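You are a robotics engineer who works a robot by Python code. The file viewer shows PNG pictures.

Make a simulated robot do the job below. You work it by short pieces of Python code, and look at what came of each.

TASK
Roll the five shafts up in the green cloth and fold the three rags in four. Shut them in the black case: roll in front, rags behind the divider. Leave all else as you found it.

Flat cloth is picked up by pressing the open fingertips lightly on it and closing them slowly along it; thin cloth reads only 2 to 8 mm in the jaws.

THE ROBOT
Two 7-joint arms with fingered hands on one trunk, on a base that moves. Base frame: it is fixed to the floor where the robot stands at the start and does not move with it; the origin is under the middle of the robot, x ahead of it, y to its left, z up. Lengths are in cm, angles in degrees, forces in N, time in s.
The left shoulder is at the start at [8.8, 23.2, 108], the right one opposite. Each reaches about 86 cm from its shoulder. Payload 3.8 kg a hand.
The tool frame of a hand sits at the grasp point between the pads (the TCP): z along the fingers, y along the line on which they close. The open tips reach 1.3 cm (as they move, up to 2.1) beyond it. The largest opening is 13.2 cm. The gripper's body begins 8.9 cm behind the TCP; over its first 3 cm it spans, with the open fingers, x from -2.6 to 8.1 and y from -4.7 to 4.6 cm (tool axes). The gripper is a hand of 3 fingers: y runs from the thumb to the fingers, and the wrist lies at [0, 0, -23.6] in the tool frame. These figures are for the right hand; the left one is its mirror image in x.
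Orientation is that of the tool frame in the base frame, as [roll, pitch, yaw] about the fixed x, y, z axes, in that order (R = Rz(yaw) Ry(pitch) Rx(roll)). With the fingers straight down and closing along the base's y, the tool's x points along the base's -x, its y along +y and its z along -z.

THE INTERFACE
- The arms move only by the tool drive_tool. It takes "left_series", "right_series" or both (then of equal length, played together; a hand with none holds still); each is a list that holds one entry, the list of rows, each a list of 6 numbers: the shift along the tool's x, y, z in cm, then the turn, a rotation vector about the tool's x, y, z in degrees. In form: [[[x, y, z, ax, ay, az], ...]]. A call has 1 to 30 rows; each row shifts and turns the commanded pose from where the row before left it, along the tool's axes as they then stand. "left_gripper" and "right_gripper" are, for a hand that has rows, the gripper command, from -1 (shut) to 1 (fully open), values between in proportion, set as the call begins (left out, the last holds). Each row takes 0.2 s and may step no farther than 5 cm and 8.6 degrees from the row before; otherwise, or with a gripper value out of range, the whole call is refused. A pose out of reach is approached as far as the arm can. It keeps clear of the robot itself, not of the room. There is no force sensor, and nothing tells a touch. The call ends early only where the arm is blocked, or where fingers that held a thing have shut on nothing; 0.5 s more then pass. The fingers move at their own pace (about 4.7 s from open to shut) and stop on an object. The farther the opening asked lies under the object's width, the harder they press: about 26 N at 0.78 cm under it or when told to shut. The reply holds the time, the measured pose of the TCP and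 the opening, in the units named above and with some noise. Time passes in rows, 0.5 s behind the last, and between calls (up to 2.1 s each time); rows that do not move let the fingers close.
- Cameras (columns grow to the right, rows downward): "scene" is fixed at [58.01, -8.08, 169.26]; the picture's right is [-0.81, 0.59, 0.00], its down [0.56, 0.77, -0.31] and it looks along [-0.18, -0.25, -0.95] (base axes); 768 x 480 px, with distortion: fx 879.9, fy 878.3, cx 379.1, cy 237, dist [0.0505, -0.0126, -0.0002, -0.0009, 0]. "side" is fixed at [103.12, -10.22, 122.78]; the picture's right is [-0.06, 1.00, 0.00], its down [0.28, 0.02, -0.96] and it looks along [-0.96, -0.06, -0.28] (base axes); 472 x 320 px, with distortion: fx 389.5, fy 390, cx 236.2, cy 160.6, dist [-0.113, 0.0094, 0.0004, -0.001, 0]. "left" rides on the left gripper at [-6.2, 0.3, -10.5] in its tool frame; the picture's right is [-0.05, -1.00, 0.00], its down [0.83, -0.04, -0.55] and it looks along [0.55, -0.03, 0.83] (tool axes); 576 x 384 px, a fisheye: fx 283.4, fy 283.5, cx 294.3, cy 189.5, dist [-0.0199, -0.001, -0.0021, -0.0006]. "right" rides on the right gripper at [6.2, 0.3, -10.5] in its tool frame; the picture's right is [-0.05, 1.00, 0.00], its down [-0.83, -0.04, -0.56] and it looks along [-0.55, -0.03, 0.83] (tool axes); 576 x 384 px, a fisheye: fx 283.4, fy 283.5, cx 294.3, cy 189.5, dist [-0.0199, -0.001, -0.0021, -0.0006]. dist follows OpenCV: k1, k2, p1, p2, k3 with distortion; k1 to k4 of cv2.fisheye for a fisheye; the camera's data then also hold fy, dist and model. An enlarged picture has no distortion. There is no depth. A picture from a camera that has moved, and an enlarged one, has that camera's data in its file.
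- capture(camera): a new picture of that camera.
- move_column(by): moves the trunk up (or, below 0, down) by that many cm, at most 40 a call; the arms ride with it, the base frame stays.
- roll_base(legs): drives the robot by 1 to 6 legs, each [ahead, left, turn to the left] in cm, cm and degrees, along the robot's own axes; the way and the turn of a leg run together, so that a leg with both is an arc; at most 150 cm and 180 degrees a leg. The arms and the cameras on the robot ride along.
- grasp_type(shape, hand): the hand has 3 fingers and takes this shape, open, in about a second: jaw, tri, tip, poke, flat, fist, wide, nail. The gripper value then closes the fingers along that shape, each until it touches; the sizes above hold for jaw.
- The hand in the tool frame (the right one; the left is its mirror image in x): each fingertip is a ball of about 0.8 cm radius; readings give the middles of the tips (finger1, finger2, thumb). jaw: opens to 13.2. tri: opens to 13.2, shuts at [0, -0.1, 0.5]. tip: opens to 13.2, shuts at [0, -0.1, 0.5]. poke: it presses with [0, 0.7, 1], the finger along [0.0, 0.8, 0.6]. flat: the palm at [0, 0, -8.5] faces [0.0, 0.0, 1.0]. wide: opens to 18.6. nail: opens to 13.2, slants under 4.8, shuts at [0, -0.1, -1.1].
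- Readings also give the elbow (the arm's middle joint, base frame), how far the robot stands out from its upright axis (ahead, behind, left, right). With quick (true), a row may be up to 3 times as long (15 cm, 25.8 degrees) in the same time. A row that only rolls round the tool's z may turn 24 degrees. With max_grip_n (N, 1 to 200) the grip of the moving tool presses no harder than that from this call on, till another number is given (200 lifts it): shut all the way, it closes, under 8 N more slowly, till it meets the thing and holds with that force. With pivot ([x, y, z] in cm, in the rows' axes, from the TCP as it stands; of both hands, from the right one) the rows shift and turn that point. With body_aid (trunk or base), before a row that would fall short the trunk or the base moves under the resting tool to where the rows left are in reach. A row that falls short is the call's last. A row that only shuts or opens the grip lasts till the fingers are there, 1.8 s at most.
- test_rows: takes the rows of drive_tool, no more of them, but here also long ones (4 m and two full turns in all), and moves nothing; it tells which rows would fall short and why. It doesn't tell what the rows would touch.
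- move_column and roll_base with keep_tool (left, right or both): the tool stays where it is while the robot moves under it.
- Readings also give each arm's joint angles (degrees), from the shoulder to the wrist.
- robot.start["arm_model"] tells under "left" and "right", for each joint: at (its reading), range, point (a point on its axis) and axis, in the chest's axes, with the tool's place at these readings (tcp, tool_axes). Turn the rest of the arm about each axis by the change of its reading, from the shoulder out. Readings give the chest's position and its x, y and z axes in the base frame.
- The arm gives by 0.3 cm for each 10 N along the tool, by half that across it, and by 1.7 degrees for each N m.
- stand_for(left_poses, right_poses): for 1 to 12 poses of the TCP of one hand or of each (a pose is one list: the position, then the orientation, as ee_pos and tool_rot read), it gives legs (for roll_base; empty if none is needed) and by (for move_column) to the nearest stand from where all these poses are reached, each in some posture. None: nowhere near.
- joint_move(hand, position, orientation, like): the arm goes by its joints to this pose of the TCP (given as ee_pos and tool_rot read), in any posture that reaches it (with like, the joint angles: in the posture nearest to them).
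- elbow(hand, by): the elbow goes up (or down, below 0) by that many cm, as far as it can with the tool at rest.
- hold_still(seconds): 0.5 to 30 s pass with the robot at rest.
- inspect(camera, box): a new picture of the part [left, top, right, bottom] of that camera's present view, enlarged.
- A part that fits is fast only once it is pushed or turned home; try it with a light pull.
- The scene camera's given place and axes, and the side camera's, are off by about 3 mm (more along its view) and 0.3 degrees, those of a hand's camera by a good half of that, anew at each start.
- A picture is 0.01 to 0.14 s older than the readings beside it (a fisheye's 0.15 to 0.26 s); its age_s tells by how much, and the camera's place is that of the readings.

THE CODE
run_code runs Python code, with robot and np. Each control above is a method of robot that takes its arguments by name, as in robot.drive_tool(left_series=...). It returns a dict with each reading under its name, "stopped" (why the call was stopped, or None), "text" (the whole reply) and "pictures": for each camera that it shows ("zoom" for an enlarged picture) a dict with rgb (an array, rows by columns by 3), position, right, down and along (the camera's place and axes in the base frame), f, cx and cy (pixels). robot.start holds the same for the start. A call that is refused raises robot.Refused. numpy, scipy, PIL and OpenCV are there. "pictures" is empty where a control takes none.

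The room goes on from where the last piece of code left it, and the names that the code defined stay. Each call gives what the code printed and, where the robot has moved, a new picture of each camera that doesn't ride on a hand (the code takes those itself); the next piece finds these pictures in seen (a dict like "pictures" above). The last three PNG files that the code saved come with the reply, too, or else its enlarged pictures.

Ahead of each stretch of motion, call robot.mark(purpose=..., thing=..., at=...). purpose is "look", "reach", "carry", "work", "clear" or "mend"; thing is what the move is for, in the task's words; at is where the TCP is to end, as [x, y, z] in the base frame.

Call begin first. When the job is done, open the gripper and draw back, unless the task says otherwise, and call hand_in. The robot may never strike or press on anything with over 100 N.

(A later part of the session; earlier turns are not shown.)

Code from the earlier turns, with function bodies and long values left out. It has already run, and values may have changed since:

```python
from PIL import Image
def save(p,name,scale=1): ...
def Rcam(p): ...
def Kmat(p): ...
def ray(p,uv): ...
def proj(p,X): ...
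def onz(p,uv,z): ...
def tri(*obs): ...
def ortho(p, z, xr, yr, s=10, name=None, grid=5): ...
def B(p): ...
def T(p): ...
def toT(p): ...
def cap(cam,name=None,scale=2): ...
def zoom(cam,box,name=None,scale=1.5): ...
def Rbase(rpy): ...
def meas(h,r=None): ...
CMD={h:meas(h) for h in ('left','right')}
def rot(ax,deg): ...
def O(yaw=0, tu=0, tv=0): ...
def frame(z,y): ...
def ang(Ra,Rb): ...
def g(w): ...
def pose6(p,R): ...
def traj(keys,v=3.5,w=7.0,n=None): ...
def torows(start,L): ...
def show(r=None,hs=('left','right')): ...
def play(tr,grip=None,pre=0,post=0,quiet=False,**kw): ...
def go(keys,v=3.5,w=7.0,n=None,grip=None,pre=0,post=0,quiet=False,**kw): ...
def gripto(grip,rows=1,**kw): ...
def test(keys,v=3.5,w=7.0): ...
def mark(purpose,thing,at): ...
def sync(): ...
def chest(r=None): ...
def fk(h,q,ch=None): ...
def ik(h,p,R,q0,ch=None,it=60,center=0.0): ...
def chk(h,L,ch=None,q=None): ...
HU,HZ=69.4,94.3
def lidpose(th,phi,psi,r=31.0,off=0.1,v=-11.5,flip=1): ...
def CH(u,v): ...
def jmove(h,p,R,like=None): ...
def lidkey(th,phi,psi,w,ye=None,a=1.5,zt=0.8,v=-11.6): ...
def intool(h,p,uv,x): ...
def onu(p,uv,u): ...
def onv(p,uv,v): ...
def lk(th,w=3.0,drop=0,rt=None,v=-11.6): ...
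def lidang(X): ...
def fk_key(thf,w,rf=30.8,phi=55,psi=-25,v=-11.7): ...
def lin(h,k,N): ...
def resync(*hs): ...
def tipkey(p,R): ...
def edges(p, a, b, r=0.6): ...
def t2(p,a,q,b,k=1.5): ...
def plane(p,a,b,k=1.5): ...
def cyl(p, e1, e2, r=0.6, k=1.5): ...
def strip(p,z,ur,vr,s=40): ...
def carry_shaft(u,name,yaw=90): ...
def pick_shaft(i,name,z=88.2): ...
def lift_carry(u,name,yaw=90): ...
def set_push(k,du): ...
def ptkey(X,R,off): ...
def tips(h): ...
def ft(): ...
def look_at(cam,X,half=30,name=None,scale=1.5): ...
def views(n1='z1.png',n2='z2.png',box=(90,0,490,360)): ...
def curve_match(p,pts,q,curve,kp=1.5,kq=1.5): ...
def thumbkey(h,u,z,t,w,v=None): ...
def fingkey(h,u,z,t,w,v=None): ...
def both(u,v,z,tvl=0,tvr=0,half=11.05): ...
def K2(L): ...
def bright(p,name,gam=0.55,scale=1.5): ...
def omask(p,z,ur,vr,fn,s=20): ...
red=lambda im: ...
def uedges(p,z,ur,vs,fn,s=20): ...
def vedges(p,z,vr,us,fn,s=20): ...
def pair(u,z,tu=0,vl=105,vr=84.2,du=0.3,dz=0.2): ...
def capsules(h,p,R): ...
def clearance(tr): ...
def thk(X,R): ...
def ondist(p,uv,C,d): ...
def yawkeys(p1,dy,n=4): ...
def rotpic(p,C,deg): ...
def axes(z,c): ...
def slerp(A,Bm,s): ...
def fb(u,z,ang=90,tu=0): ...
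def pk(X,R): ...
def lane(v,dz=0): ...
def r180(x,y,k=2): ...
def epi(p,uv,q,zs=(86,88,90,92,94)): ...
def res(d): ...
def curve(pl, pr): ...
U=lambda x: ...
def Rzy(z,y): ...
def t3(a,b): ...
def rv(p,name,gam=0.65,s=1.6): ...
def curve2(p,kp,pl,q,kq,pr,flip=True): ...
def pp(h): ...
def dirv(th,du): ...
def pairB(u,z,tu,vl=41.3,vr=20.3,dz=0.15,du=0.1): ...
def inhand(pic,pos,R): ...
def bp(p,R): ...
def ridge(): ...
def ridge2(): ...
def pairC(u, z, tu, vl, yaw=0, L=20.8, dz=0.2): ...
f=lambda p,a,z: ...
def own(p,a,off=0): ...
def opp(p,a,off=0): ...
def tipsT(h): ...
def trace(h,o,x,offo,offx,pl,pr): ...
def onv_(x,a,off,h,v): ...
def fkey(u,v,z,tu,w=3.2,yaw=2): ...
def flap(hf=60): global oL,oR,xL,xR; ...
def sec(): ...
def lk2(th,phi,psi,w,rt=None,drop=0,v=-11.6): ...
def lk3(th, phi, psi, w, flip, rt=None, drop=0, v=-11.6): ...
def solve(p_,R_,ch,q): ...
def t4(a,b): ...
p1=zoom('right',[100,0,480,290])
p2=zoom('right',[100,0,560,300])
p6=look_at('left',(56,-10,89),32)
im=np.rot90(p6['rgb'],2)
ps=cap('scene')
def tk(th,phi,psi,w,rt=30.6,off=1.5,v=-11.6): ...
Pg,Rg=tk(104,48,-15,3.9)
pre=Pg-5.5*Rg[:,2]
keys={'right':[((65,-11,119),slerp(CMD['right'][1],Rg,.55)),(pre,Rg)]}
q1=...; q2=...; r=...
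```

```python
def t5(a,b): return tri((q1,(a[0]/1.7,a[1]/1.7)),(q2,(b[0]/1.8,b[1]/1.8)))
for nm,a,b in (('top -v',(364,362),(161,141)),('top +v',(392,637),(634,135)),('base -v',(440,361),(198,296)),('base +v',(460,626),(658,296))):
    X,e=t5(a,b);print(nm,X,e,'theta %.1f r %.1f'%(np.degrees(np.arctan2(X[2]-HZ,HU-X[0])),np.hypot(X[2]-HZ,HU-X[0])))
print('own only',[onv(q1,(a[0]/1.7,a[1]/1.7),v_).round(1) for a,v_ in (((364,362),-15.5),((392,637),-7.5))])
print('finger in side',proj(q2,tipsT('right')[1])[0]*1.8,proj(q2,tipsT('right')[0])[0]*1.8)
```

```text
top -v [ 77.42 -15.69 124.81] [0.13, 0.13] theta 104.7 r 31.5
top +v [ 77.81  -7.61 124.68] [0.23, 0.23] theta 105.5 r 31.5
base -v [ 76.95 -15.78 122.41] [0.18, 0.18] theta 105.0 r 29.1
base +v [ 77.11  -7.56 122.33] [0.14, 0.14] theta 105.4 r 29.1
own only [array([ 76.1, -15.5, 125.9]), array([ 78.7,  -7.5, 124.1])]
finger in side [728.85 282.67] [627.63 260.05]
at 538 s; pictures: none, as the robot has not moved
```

```python
H2=np.array([69.25,-11.6,94.0])
def lidf(th,w,drop=0,rf=None,phi=None,psi=None):
    t=np.radians(th);d=np.array([-np.cos(t),0,np.sin(t)]);n=np.array([np.sin(t),0,np.cos(t)])
    if rf is None: rf=np.interp(th,[0,8,20,35,50,70,85,105],[30.8,30.6,30.1,29.4,28.7,27.9,27.2,26.0])
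    if phi is None: phi=np.interp(th,[0,20,50,85,105],[59,56,51,48,48])
    if psi is None: psi=np.interp(th,[0,20,50,85,105],[12,10,2,-10,-15])
    R=lidpose(th,phi,psi,flip=-1)[1]
    f=H2+rf*d-(np.interp(th,[0,20,85,105],[1.4,1.0,1.0,1.25])+drop)*n
    return f-R@np.array([0,w/2+0.72,0.45]),R
def rn(X,th):
    t=np.radians(th);x=X-H2;return np.round([x@[-np.cos(t),0,np.sin(t)],x@[np.sin(t),0,np.cos(t)]],1)
A1=[(th,3.8) for th in (104.8,95,85,70,55)];A2=[(45,5.0),(35,6.3),(20,6.3),(8,6.3),(2,6.3)]
for th,w in A1+A2:
    p_,R_=lidf(th,w);print(th,p_.round(1),'thumb r,n',rn(p_+R_@[0,-w/2-.85,.45],th),'fingers',rn(p_+R_@[1.2,w/2+.72,.45],th),rn(p_+R_@[-1.2,w/2+.72,.45],th))
K1=[lidf(*a) for a in A1];K2_=[lidf(*a) for a in A2]+[lidf(0,6.3,drop=0.8)]
pe,Re=K2_[-1];K3=[(pe+[-1.0,0,0],lidpose(0,62,12,flip=-1)[1]),(pe+[-1.6,0,3],lidpose(0,66,11,flip=-1)[1]),(pe+[-0.5,3,11],lidpose(0,70,8,flip=-1)[1])]
chk('right',K1+K2_+K3)
r=test({'right':K1+K2_+K3},2.6,6)
```

```text
104.8 [ 76.3 -11.5 121.5] thumb r,n [30.5  1.7] fingers [26.2 -1.5] [25.8 -1. ]
95 [ 72.1 -11.5 122.7] thumb r,n [30.5  2.5] fingers [26.8 -1.3] [26.4 -0.9]
85 [ 67.5 -11.5 123.1] thumb r,n [30.4  3.3] fingers [27.4 -1.1] [27.  -0.9]
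70 [ 60.5 -11.6 121.9] thumb r,n [29.8  4. ] fingers [28. -1.] [27.8 -1. ]
55 [ 53.8 -11.6 118.8] thumb r,n [28.9  4.4] fingers [28.5 -1. ] [28.5 -1. ]
45 [ 50.3 -11.6 116.1] thumb r,n [28.2  5.5] fingers [28.9 -1. ] [29. -1.]
35 [ 47.4 -11.6 112.7] thumb r,n [26.9  6.5] fingers [29.3 -1. ] [29.5 -1. ]
20 [ 43.6 -11.7 105.9] thumb r,n [25.5  5.4] fingers [29.9 -1.1] [30.3 -0.9]
8 [ 41.8 -11.7  99.5] thumb r,n [24.6  3.8] fingers [30.4 -1.4] [30.8 -1.1]
2 [ 41.5 -11.7  96.1] thumb r,n [24.2  3. ] fingers [30.6 -1.6] [30.9 -1.2]
right [ 76.34 -11.48 121.54] [ 141.   62.  -79.   40. -105.   81.   12.] e 0.0 elb [ 35.  -7. 123.]
right [ 72.1  -11.5  122.68] [ 141.   72.  -74.   56. -105.   87.   16.] e 0.0 elb [ 33. -11. 123.]
right [ 67.53 -11.52 123.09] [ 139.   80.  -69.   69. -103.   91.   20.] e 0.0 elb [ 30. -15. 122.]
right [ 60.46 -11.56 121.92] [134.  92. -61.  85. -95.  95.  24.] e 0.0 elb [ 25. -19. 120.]
right [ 53.82 -11.6  118.78] [120. 104. -47.  99. -84.  93.  27.] e 0.0 elb [ 19. -22. 118.]
right [ 50.34 -11.63 116.09] [101. 115. -35. 105. -74.  85.  25.] e 0.0 elb [ 13. -23. 118.]
right [ 47.44 -11.65 112.71] [100. 126. -43. 112. -65.  75.  21.] e 0.0 elb [  7. -23. 119.]
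right [ 43.58 -11.68 105.89] [112. 135. -65. 122. -62.  67.  15.] e 0.0 elb [  2. -22. 118.]
right [ 41.81 -11.69  99.47] [110. 139. -75. 129. -64.  57.  11.] e 0.0 elb [  0. -22. 117.]
right [ 41.55 -11.69  96.1 ] [105. 140. -79. 130. -64.  50.   9.] e 0.0 elb [  0. -21. 118.]
right [ 41.54 -11.69  94.17] [101. 139. -80. 131. -65.  46.   8.] e 0.0 elb [  1. -21. 119.]
right [ 40.54 -11.69  94.17] [102. 139. -79. 131. -63.  50.   8.] e 0.0 elb [  0. -21. 119.]
right [ 39.94 -11.69  97.17] [106. 138. -74. 128. -62.  62.  12.] e 0.0 elb [  1. -22. 118.]
right [ 41.04  -8.69 105.17] [100. 128. -49. 121. -58.  80.  24.] e 0.0 elb [  6. -22. 120.]
28 rows: every row is in reach
right fingertips at the last pose, as now bent (base frame): [[35.5, -14.5, 103.0], [35.7, -12.1, 103.3], [44.0, -14.5, 106.4]]
at 538 s; pictures: scene, side
```

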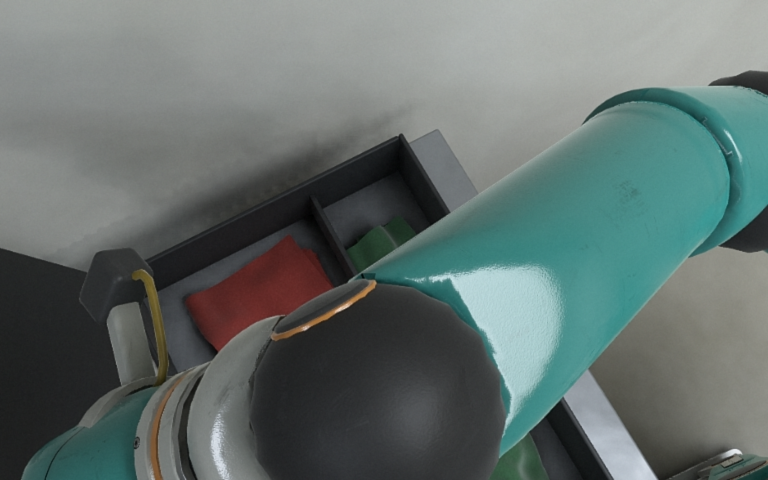

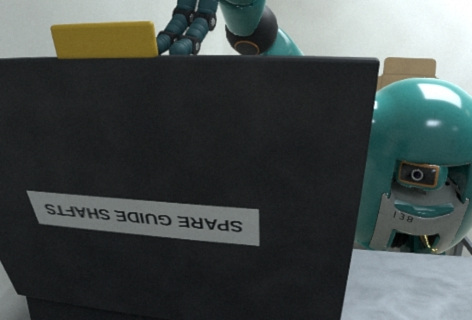

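```python
mark('reach','black case lid',K1[0][0])
r=go({'right':[K1[0]]},v=1.5,quiet=True)
r=gripto({'right':3.9},rows=6)
q1=zoom('right',[150,30,440,290]);bright(q1,'a.png',0.75,1.4)
q2=zoom('side',[20,0,200,90]);save(q2,'b.png',1.8)
```

```text
right p [ 76.25 -11.45 121.68] err [-0.1   0.04  0.14] aerr 0.6 w 4.18 q [144.0, 61.8, -86.0, 38.6, -99.7, 79.8, 10.9] elb [ 35.  -6. 124.]
t 541.2 stopped None chest [  6.34  30.64 106.6 ]
at 541 s; pictures: scene, side, a.png, b.png
```

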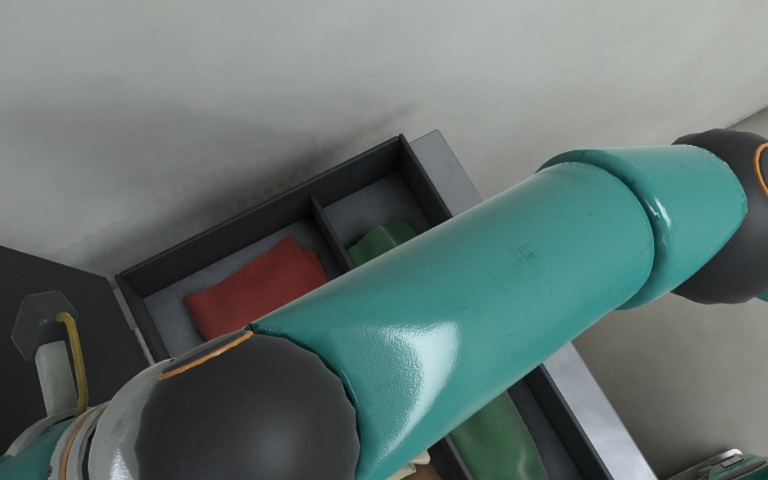

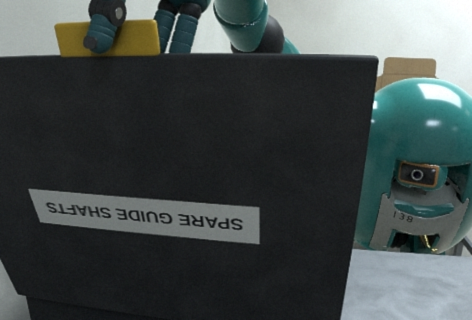

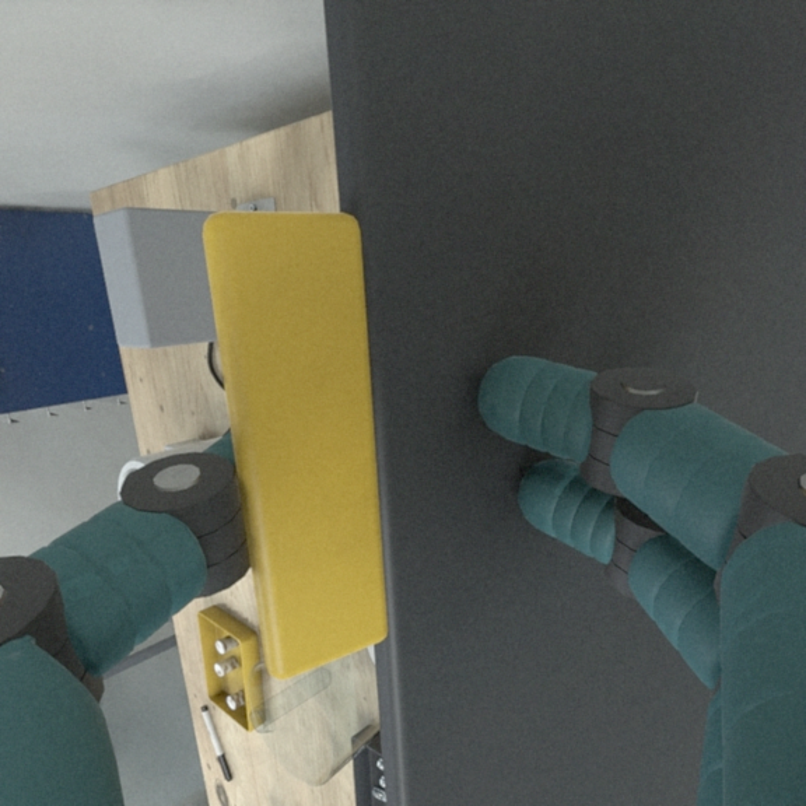

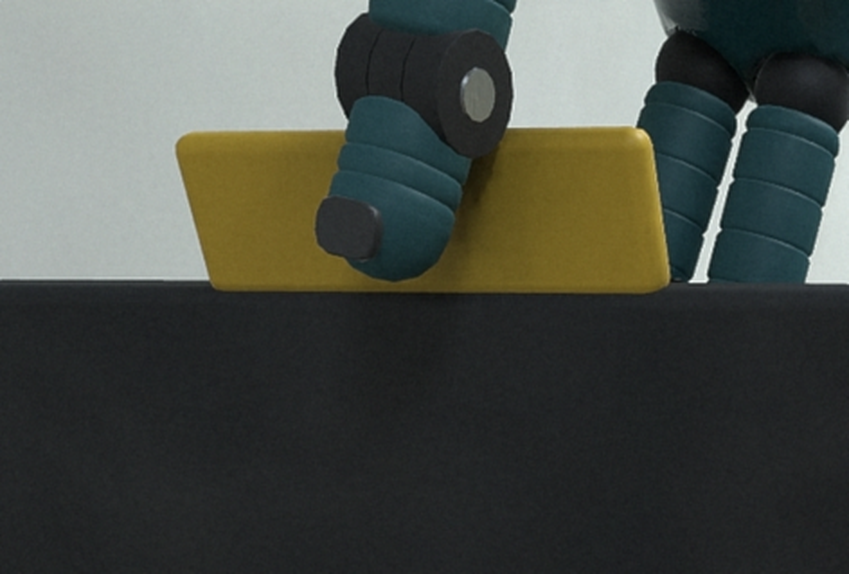

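```python
mark('work','black case lid',K2_[-1][0])
Ka=[lidf(th,4.4) for th in (96,85,70,55)]
try: r=go({'right':Ka},v=[1.1,1.3,1.9,2.0],w=6,grip={'right':4.5})
except RuntimeError: pass
q1=zoom('right',[150,30,440,290]);bright(q1,'a.png',0.7,1.4)
```

```text
right p [ 54.1  -11.52 119.02] err [0.04 0.08 0.05] aerr 0.3 w 4.46 q [148.4, 105.3, -79.1, 99.0, -83.0, 89.6, 26.3] elb [ 18. -22. 119.]
t 544.7 stopped None chest [  6.37  30.62 106.59]
at 545 s; pictures: scene, side, a.png
```

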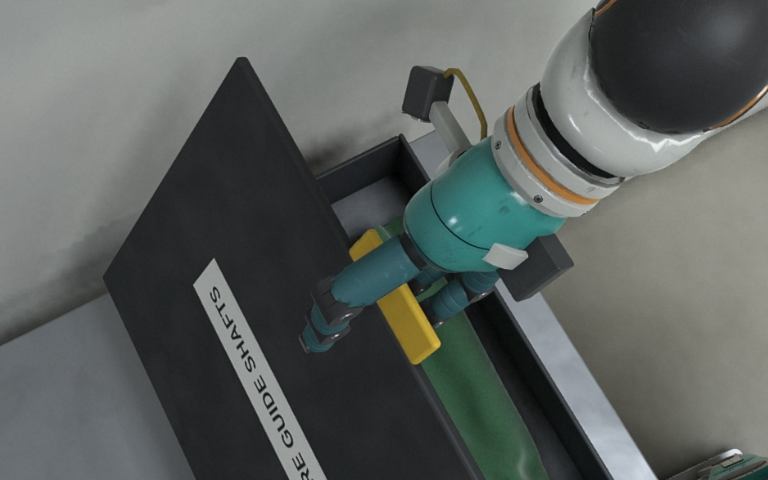

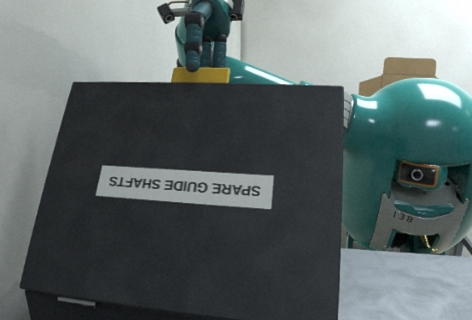

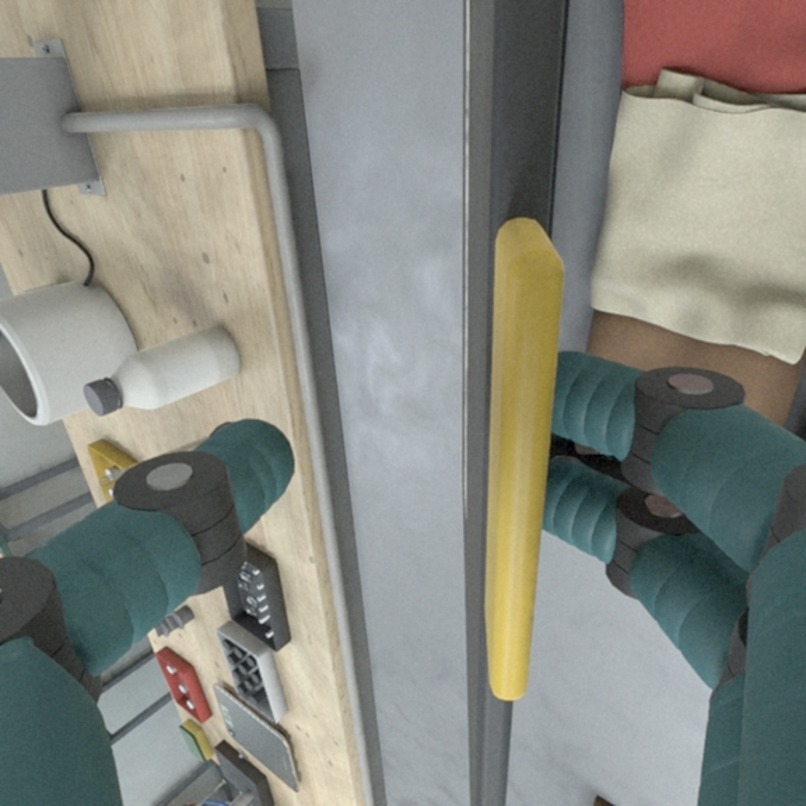

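```python
Kb=[lidf(45,5.6),lidf(35,6.3),lidf(20,6.3),lidf(7,6.3)]
r=test({'right':Kb+K2_[-2:]+K3},2,6)
if 'every row' in r['text']:
    try: r=go({'right':Kb},v=[1.9,2.0,1.9,1.4],w=6,grip={'right':6.3})
    except RuntimeError: pass
    q1=zoom('right',[150,30,440,290]);bright(q1,'a.png',0.7,1.4)
    p6=look_at('left',(42,-11,96),34);im=np.rot90(p6['rgb'],2);Image.fromarray((255*(im/255.)**0.7).astype(np.uint8)).resize((900,900),Image.BICUBIC).save('b.png')
```

```text
21 rows: every row is in reach
right fingertips at the last pose, as now bent (base frame): [[36.8, -14.7, 103.5], [37.0, -12.3, 103.8], [42.6, -14.3, 105.9]]
right p [ 41.77 -11.67  98.9 ] err [ 0.02  0.02 -0.01] aerr 0.4 w 6.26 q [142.0, 138.6, -96.8, 129.5, -75.5, 70.9, 17.6] elb [  2. -24. 110.]
t 547.9 stopped None chest [  6.37  30.62 106.63]
at 548 s; pictures: scene, side, a.png, b.png
```

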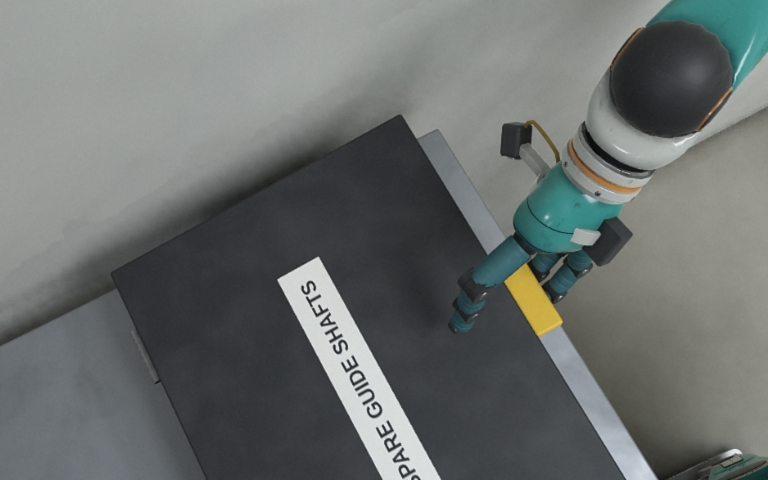

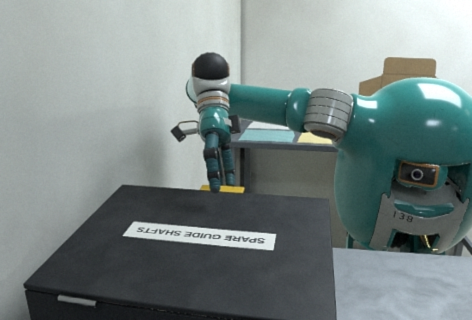

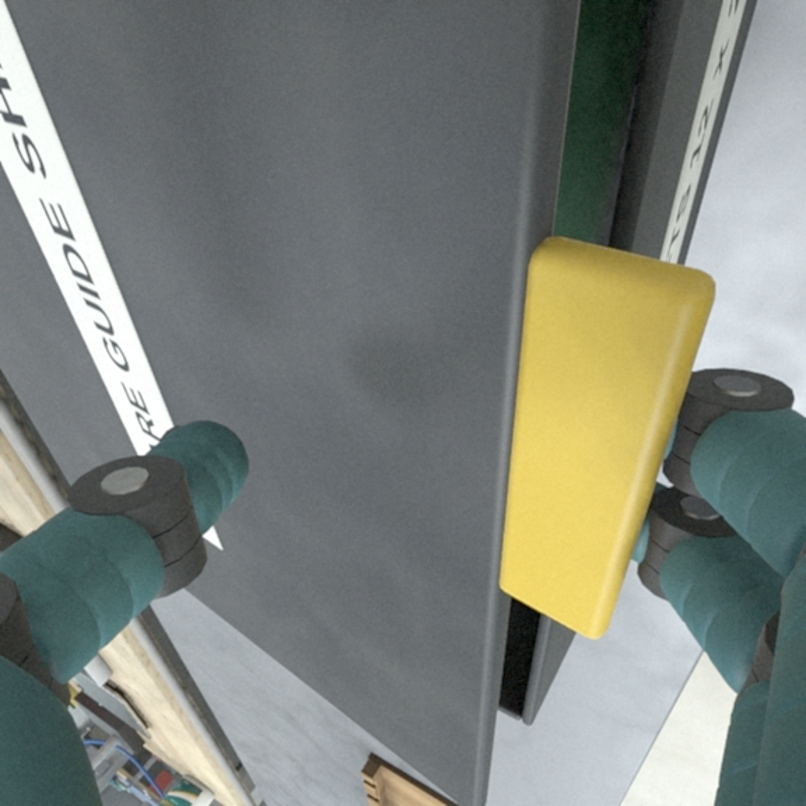

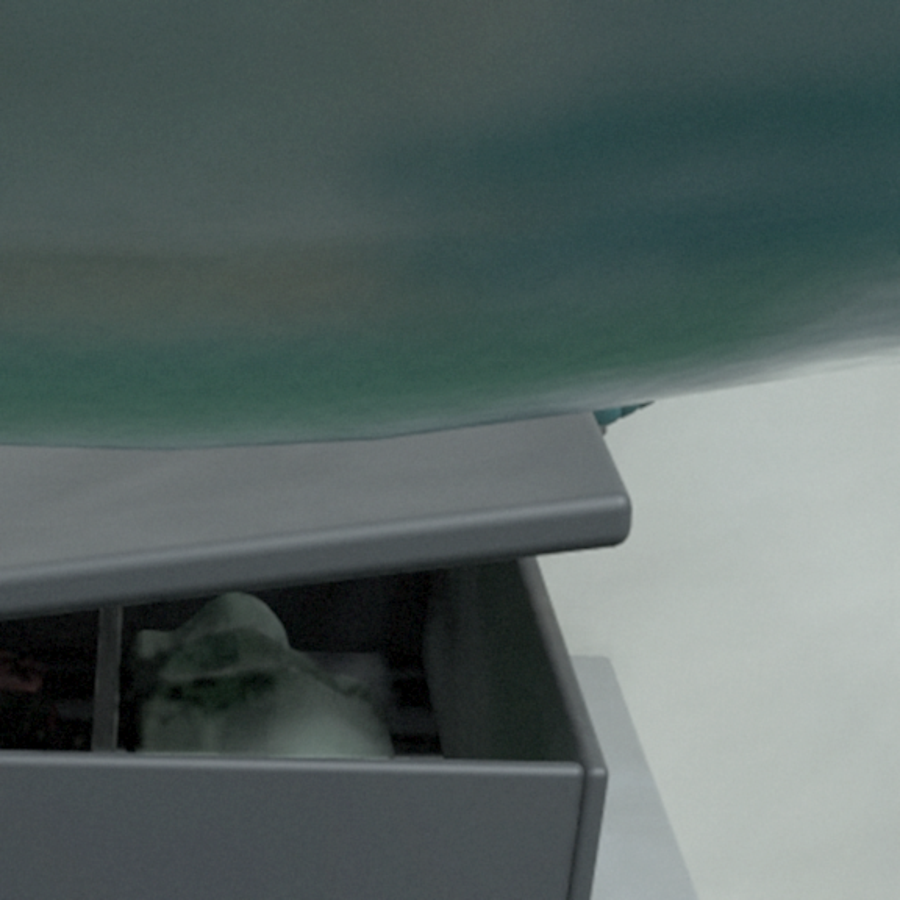

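```python
print([t.round(2) for t in tipsT('right')])
for z in (93.9,94.3): print(z,[onz(q1,(a/1.4,b/1.4),z).round(2) for a,b in ((528,722),(545,620),(618,235),(655,10))])
print('tab edge',[onz(q1,(a/1.4,b/1.4),98.9).round(2) for a,b in ((712,283),(600,636),(532,255),(502,585))])
ps=cap('scene');print('scene tab',[onz(ps,a,98.8).round(2) for a in ((562,324),(541,336))])
q3=look_at('right',(39.7,-16,93.9),40);bright(q3,'a.png',0.6,1.5)
```

```text
[array([ 38.78, -12.76,  96.2 ]), array([ 38.6 , -10.39,  96.62]), array([ 45.45, -11.59, 100.8 ])]
93.9 [array([39.42,  6.64, 93.9 ]), array([39.55, -1.16, 93.9 ]), array([ 39.6 , -14.56,  93.9 ]), array([ 39.7 , -18.08,  93.9 ])]
94.3 [array([39.33,  5.8 , 94.3 ]), array([39.46, -1.76, 94.3 ]), array([ 39.51, -14.73,  94.3 ]), array([ 39.6 , -18.13,  94.3 ])]
tab edge [array([ 37.23, -16.27,  98.9 ]), array([37.23, -8.83, 98.9 ]), array([ 39.44, -16.19,  98.9 ]), array([39.39, -9.1 , 98.9 ])]
scene tab [array([38.04, -7.1 , 98.8 ]), array([40.06, -7.06, 98.8 ])]
at 548 s; pictures: a.png
```

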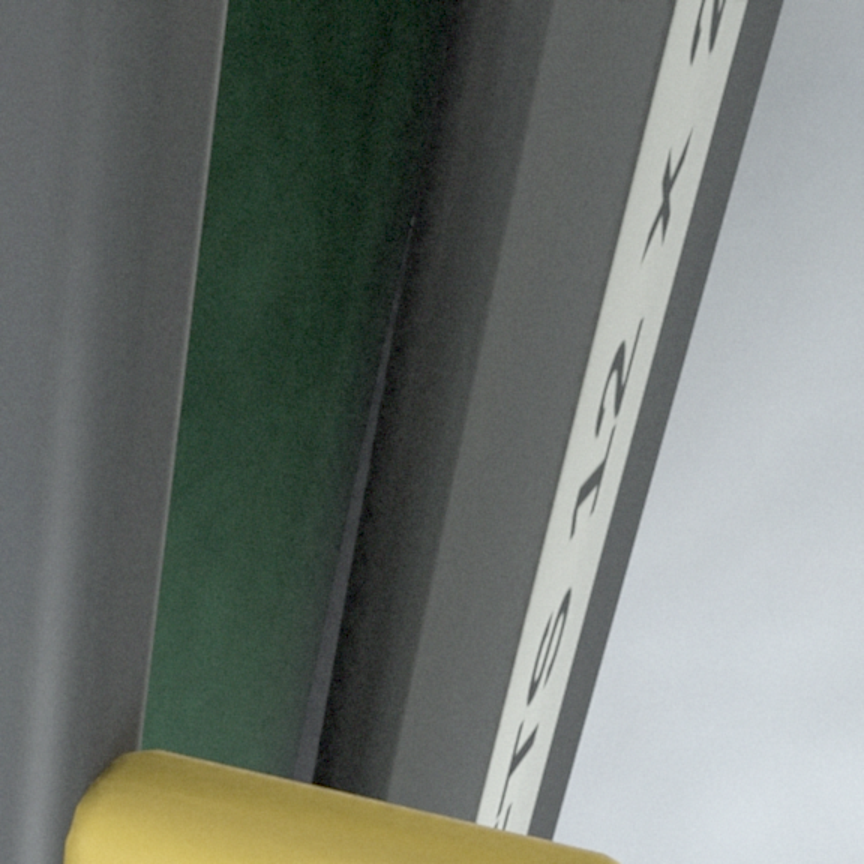

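```python
show()
print(tipsT('right'))
for k in (lidf(7,6.3), lidf(2,6.3,rf=31.1), lidf(0,6.3,drop=0.9,rf=31.2)):
    print(np.round(k[0],2)); print(np.round(k[1],3))
print([np.round(k[0],2) for k in K3])
```

```text
left p [ 48.83  61.4  101.93] err [ 0.01  0.01 -0.01] aerr 0.0 w 2.66 q [143.6, 95.8, -97.7, 103.7, -59.3, 92.0, 38.0] elb [ 24.  81. 120.]
right p [ 41.77 -11.67  98.9 ] err [ 0.02  0.02 -0.01] aerr 0.4 w 6.26 q [142.0, 138.6, -96.8, 129.5, -75.5, 70.9, 17.6] elb [  2. -24. 110.]
t 547.9 stopped None chest [  6.37  30.62 106.63]
[array([ 38.78, -12.76,  96.2 ]), array([ 38.6 , -10.39,  96.62]), array([ 45.45, -11.59, 100.8 ])]
[ 41.75 -11.69  98.91]
[[ 0.1  -0.85  0.52]
 [-0.98  0.    0.2 ]
 [-0.17 -0.53 -0.83]]
[ 41.2  -11.69  96.11]
[[ 0.11 -0.85  0.51]
 [-0.98 -0.    0.2 ]
 [-0.17 -0.52 -0.84]]
[ 41.14 -11.69  94.07]
[[ 0.11 -0.86  0.5 ]
 [-0.98 -0.    0.21]
 [-0.18 -0.52 -0.84]]
[array([ 40.54, -11.69,  94.17]), array([ 39.94, -11.69,  97.17]), array([ 41.04,  -8.69, 105.17])]
at 548 s; pictures: none, as the robot has not moved
```

```python
keys=[lidf(2,6.3,rf=31.1), lidf(0,6.3,drop=0.9,rf=31.2)]
mark('work','lid of the black case',keys[-1][0])
try:
    r=go({'right':keys},v=0.7,w=3,post=1)
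except RuntimeError as e:
    print('ERR',e)
show()
print(tipsT('right'))
p=cap('right','r.png',2)
```

```text
right p [ 41.22 -11.68  94.08] err [0.08 0.01 0.01] aerr 0.3 w 6.26 q [139.4, 140.6, -104.1, 131.7, -79.3, 64.3, 15.3] elb [  0. -23. 110.]
t 549.8 stopped None chest [  6.37  30.63 106.6 ]
left p [ 48.83  61.4  101.92] err [ 0.01  0.01 -0.02] aerr 0.0 w 2.66 q [143.7, 95.8, -97.7, 103.7, -59.3, 92.1, 38.1] elb [ 24.  81. 120.]
right p [ 41.22 -11.68  94.08] err [0.08 0.01 0.01] aerr 0.3 w 6.26 q [139.4, 140.6, -104.1, 131.7, -79.3, 64.3, 15.3] elb [  0. -23. 110.]
t 549.8 stopped None chest [  6.37  30.63 106.6 ]
[array([ 38.17, -12.79,  91.44]), array([ 37.99, -10.43,  91.88]), array([ 44.94, -11.58,  95.89])]
at 550 s; pictures: scene, side, r.png
```

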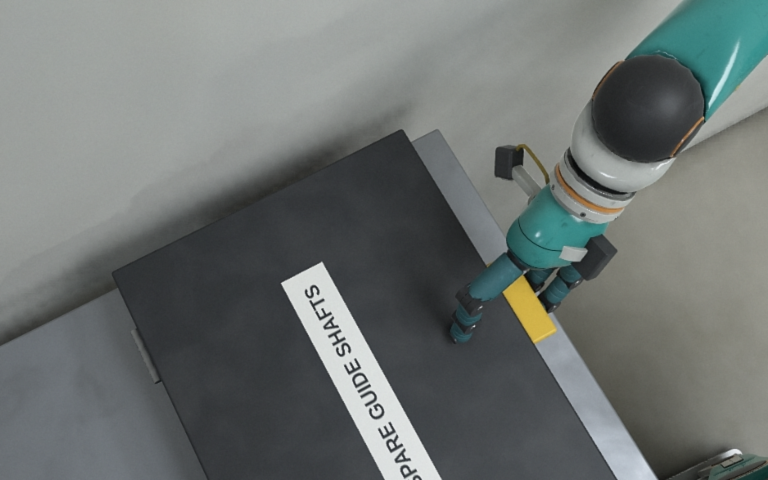

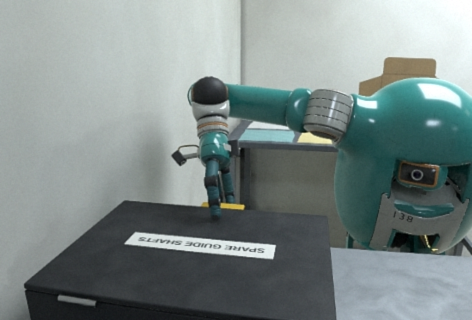

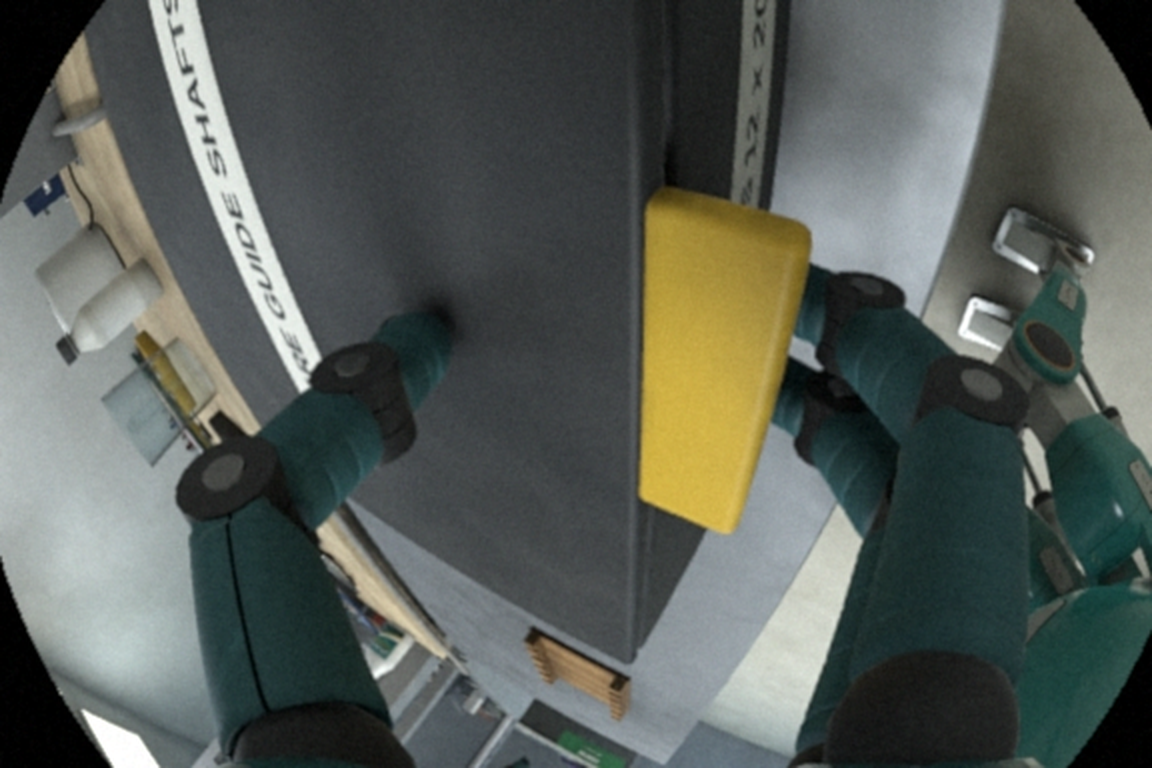

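```python
z=robot.inspect(camera='right',box=[280,230,400,350])
z=robot.inspect(camera='right',box=[280,0,420,120])
z=robot.inspect(camera='side',box=[0,190,180,320])
```

```text
at 550 s; pictures: 1005_zoom.png, 1006_zoom.png, 1007_zoom.png
```

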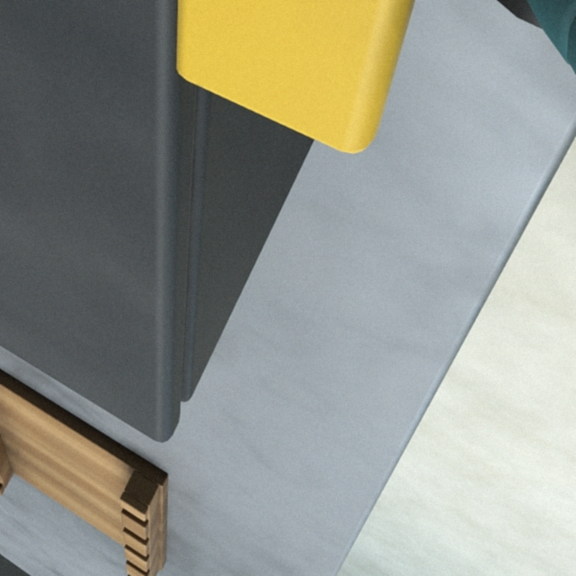

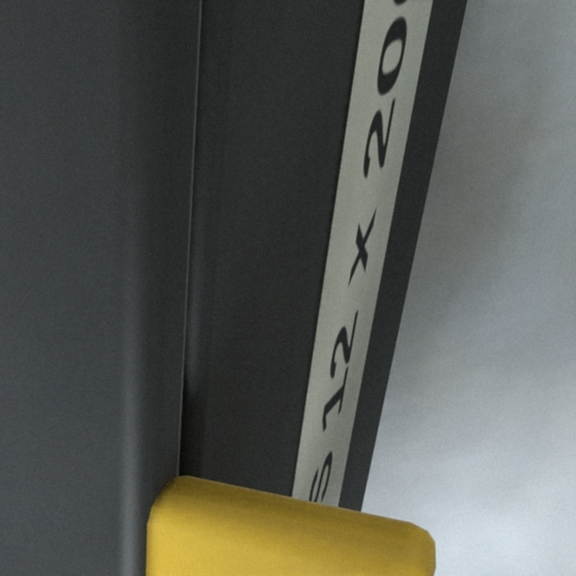

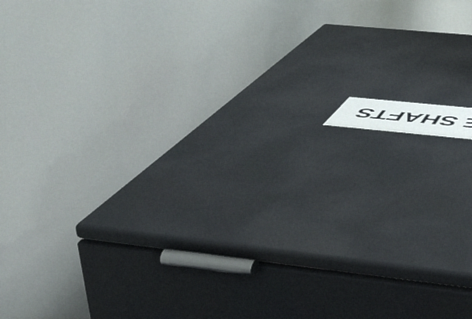

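```python
R=CMD['right'][1]
k1=(np.array([40.3,-11.69,94.05]),R)
k2=(np.array([39.9,-11.4,97.2]),R)
k3=(np.array([41.0,-8.0,107.0]),K3[-1][1])
print(test({'right':[k1,k2,k3]}))
t1=traj({'right':[k1]},3.5,7.0,7)['right']
c0=CMD['right']
CMD['right']=t1[-1]
t2=traj({'right':[k2,k3]},2.2,7.0,None)['right']
CMD['right']=c0
tr=list(t1)+list(t2)
print(len(t1),len(t2))
for p,_ in tr: print(np.round(p,2))
```

```text
5 rows: every row is in reach
right fingertips at the last pose, as now bent (base frame): [[36.1, -13.9, 105.1], [36.3, -11.5, 105.4], [43.7, -13.7, 108.1]]
{'stopped': None, 'text': 'every row is in reach\nright fingertips at the last pose, as now bent (base frame): [[36.1, -13.9, 105.1], [36.3, -11.5, 105.4], [43.7, -13.7, 108.1]]', 'every row is in reach': '', 'right fingertips at the last pose, as now bent (base frame)': [[36.1, -13.9, 105.1], [36.3, -11.5, 105.4], [43.7, -13.7, 108.1]], 'pictures': {}}
7 7
[ 41.05 -11.69  94.07]
[ 40.92 -11.69  94.07]
[ 40.78 -11.69  94.06]
[ 40.64 -11.69  94.06]
[ 40.5  -11.69  94.05]
[ 40.38 -11.69  94.05]
[ 40.3  -11.69  94.05]
[ 40.01 -11.54  95.86]
[ 39.91 -11.28  97.9 ]
[ 40.05 -10.74  99.97]
[ 40.29 -10.   102.09]
[ 40.57  -9.2  104.09]
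[ 40.83  -8.48 105.79]
[ 41.  -8. 107.]
at 550 s; pictures: scene, side
```

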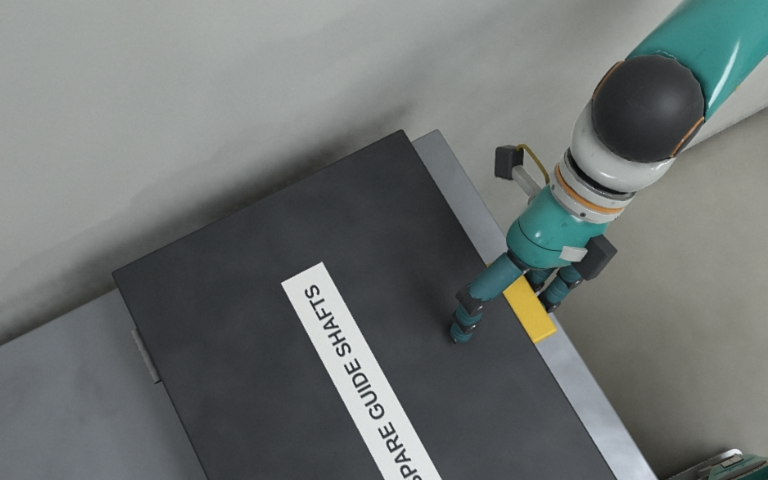

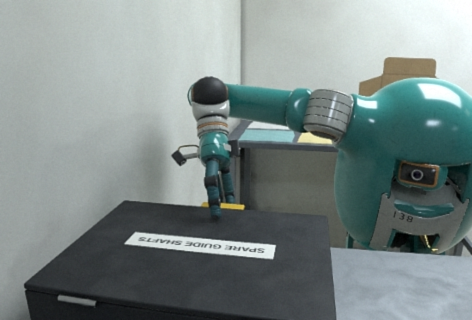

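```python
k3=(np.array([40.5,-5.5,110.0]),K3[-1][1])
r=test({'right':[k1,k2,k3]})
t1=traj({'right':[k1]},3.5,7.0,8)['right']
c0=CMD['right']
CMD['right']=t1[-1]
t2=traj({'right':[k2,k3]},2.2,7.0,None)['right']
CMD['right']=c0
tr=list(t1)+[(np.array([40.15,-11.65,94.6]),R)]+list(t2)
if 'every row is in reach' in r['text']:
    mark('clear','lid of the black case',k3[0])
    try:
        r=play({'right':tr,'left':[CMD['left']]*len(tr)},{'right':13.2,'left':13.2},post=0)
    except RuntimeError as e:
        print('ERR',e)
    print(tipsT('right'))
    p=cap('right','r.png',2); p2=cap('left','l.png',2)
```

```text
6 rows: every row is in reach
right fingertips at the last pose, as now bent (base frame): [[36.0, -11.4, 108.1], [36.2, -9.0, 108.4], [43.5, -11.2, 111.1]]
right p [ 40.59  -5.45 110.02] err [0.09 0.05 0.02] aerr 0.3 w 13.1 q [144.6, 116.8, -75.9, 120.5, -63.2, 97.9, 38.6] elb [ 12. -24. 117.]
left p [ 48.84  61.41 101.92] err [ 0.02  0.02 -0.02] aerr 0.0 w 13.14 q [143.4, 95.7, -97.8, 103.7, -59.4, 91.8, 38.0] elb [ 24.  81. 120.]
t 554.6 stopped None chest [  6.34  30.67 106.76]
[array([ 33.89,  -6.56, 106.85]), array([ 33.78,  -4.13, 107.16]), array([ 47.76,  -5.44, 112.21])]
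at 555 s; pictures: scene, side, r.png, l.png
```

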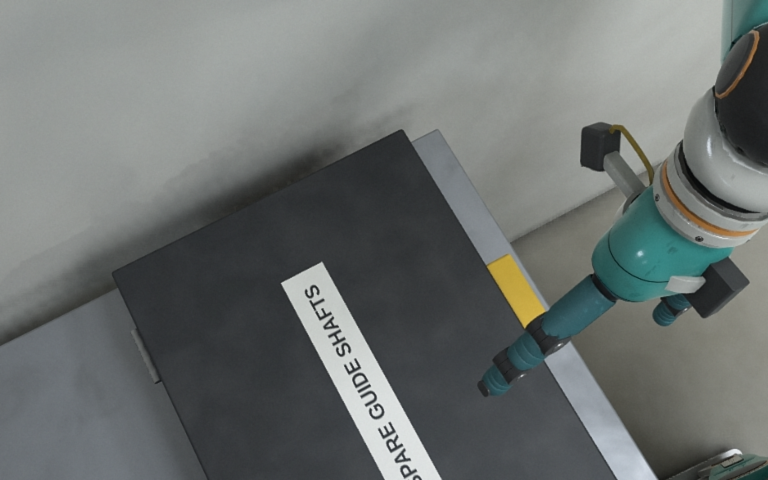

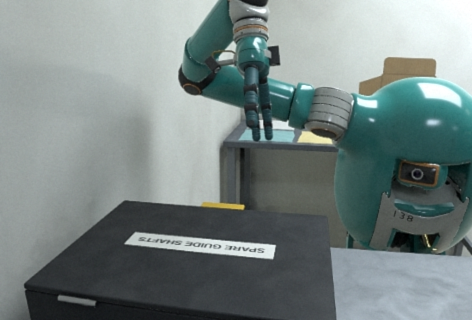

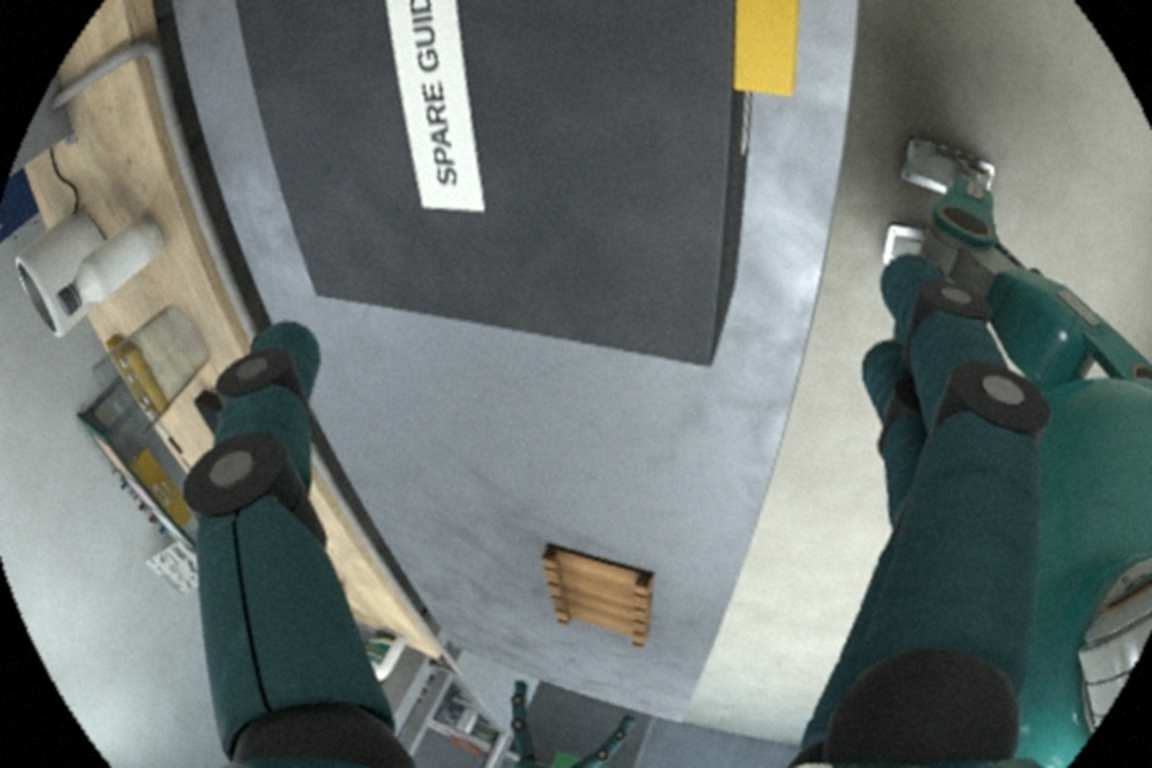

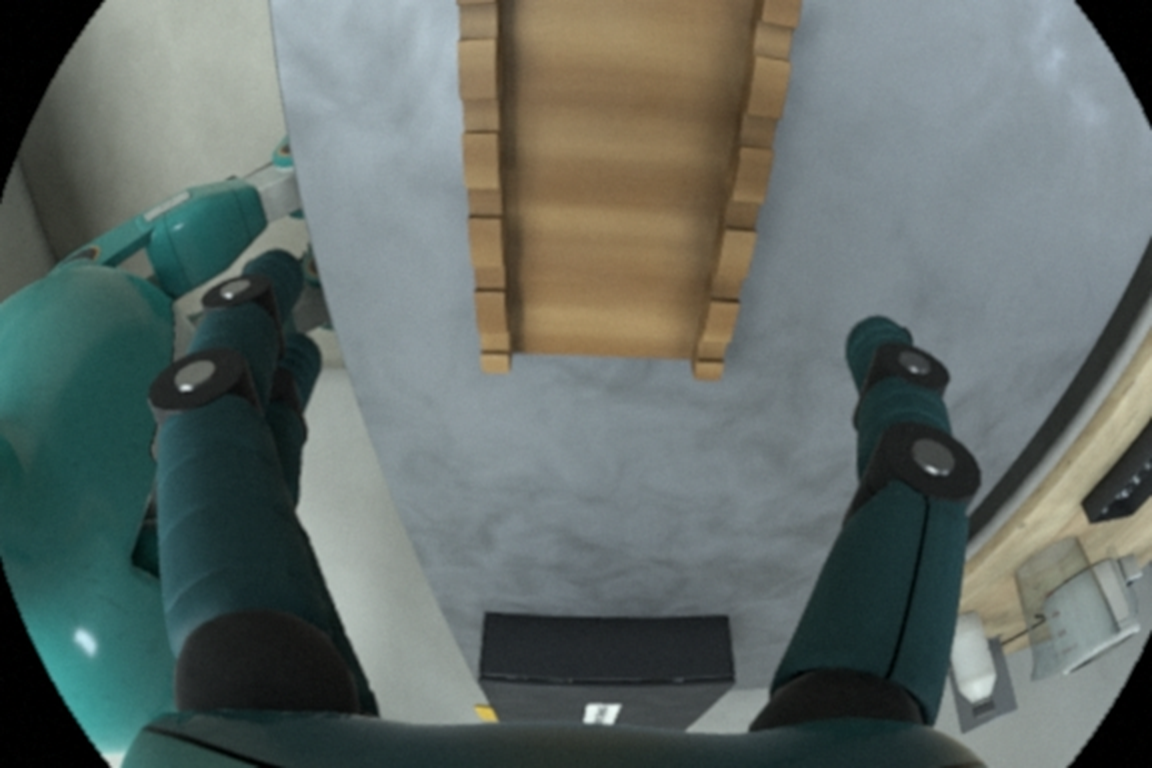

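```python
from PIL import Image
z=robot.inspect(camera='left',box=[228,295,380,365])['pictures']['zoom']['rgb']
a=(255*(z/255.)**0.55).astype(np.uint8); Image.fromarray(a).resize((a.shape[1]*2,a.shape[0]*2),Image.LANCZOS).save('seam_l.png')
z=robot.inspect(camera='side',box=[0,180,360,320])['pictures']['zoom']['rgb']
a=(255*(z/255.)**0.55).astype(np.uint8); Image.fromarray(a).resize((a.shape[1]*2,a.shape[0]*2),Image.LANCZOS).save('seam_s.png')
```

```text
at 555 s; pictures: seam_l.png, seam_s.png
```

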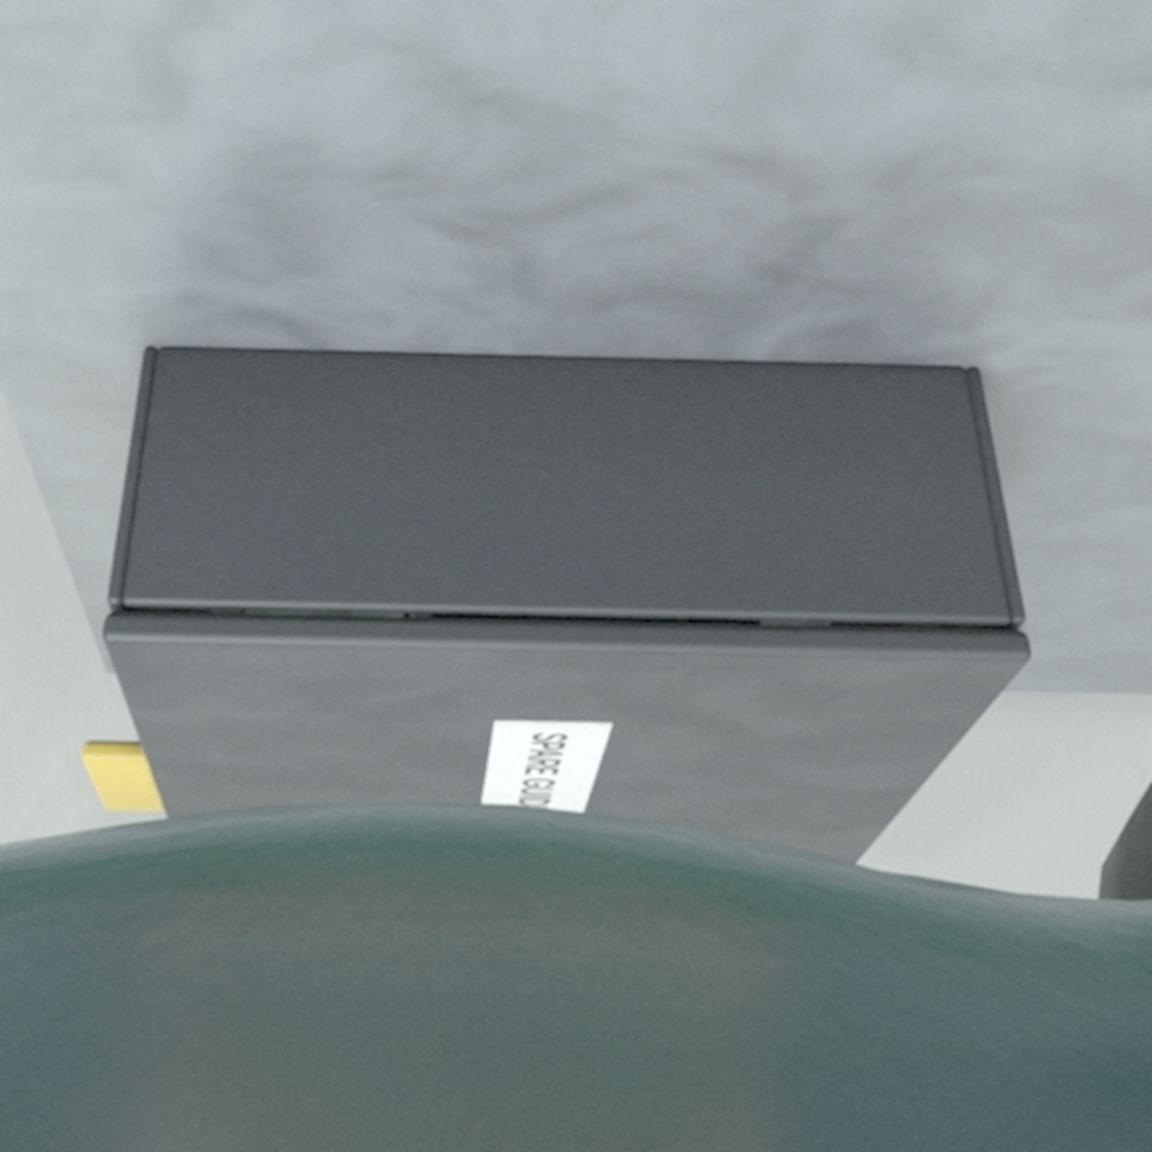

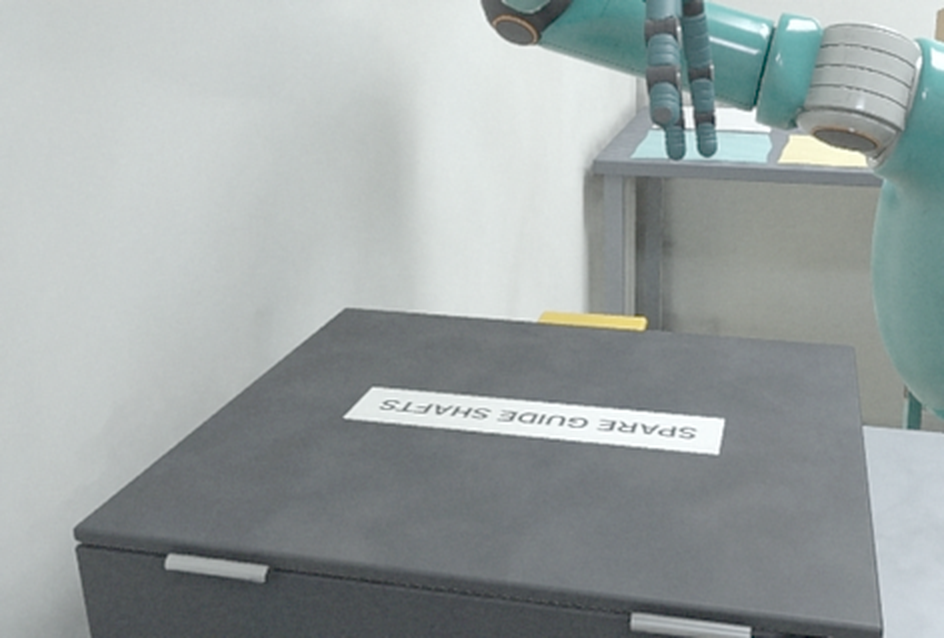

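Request:
hand_in()

```text
Handed in.
```

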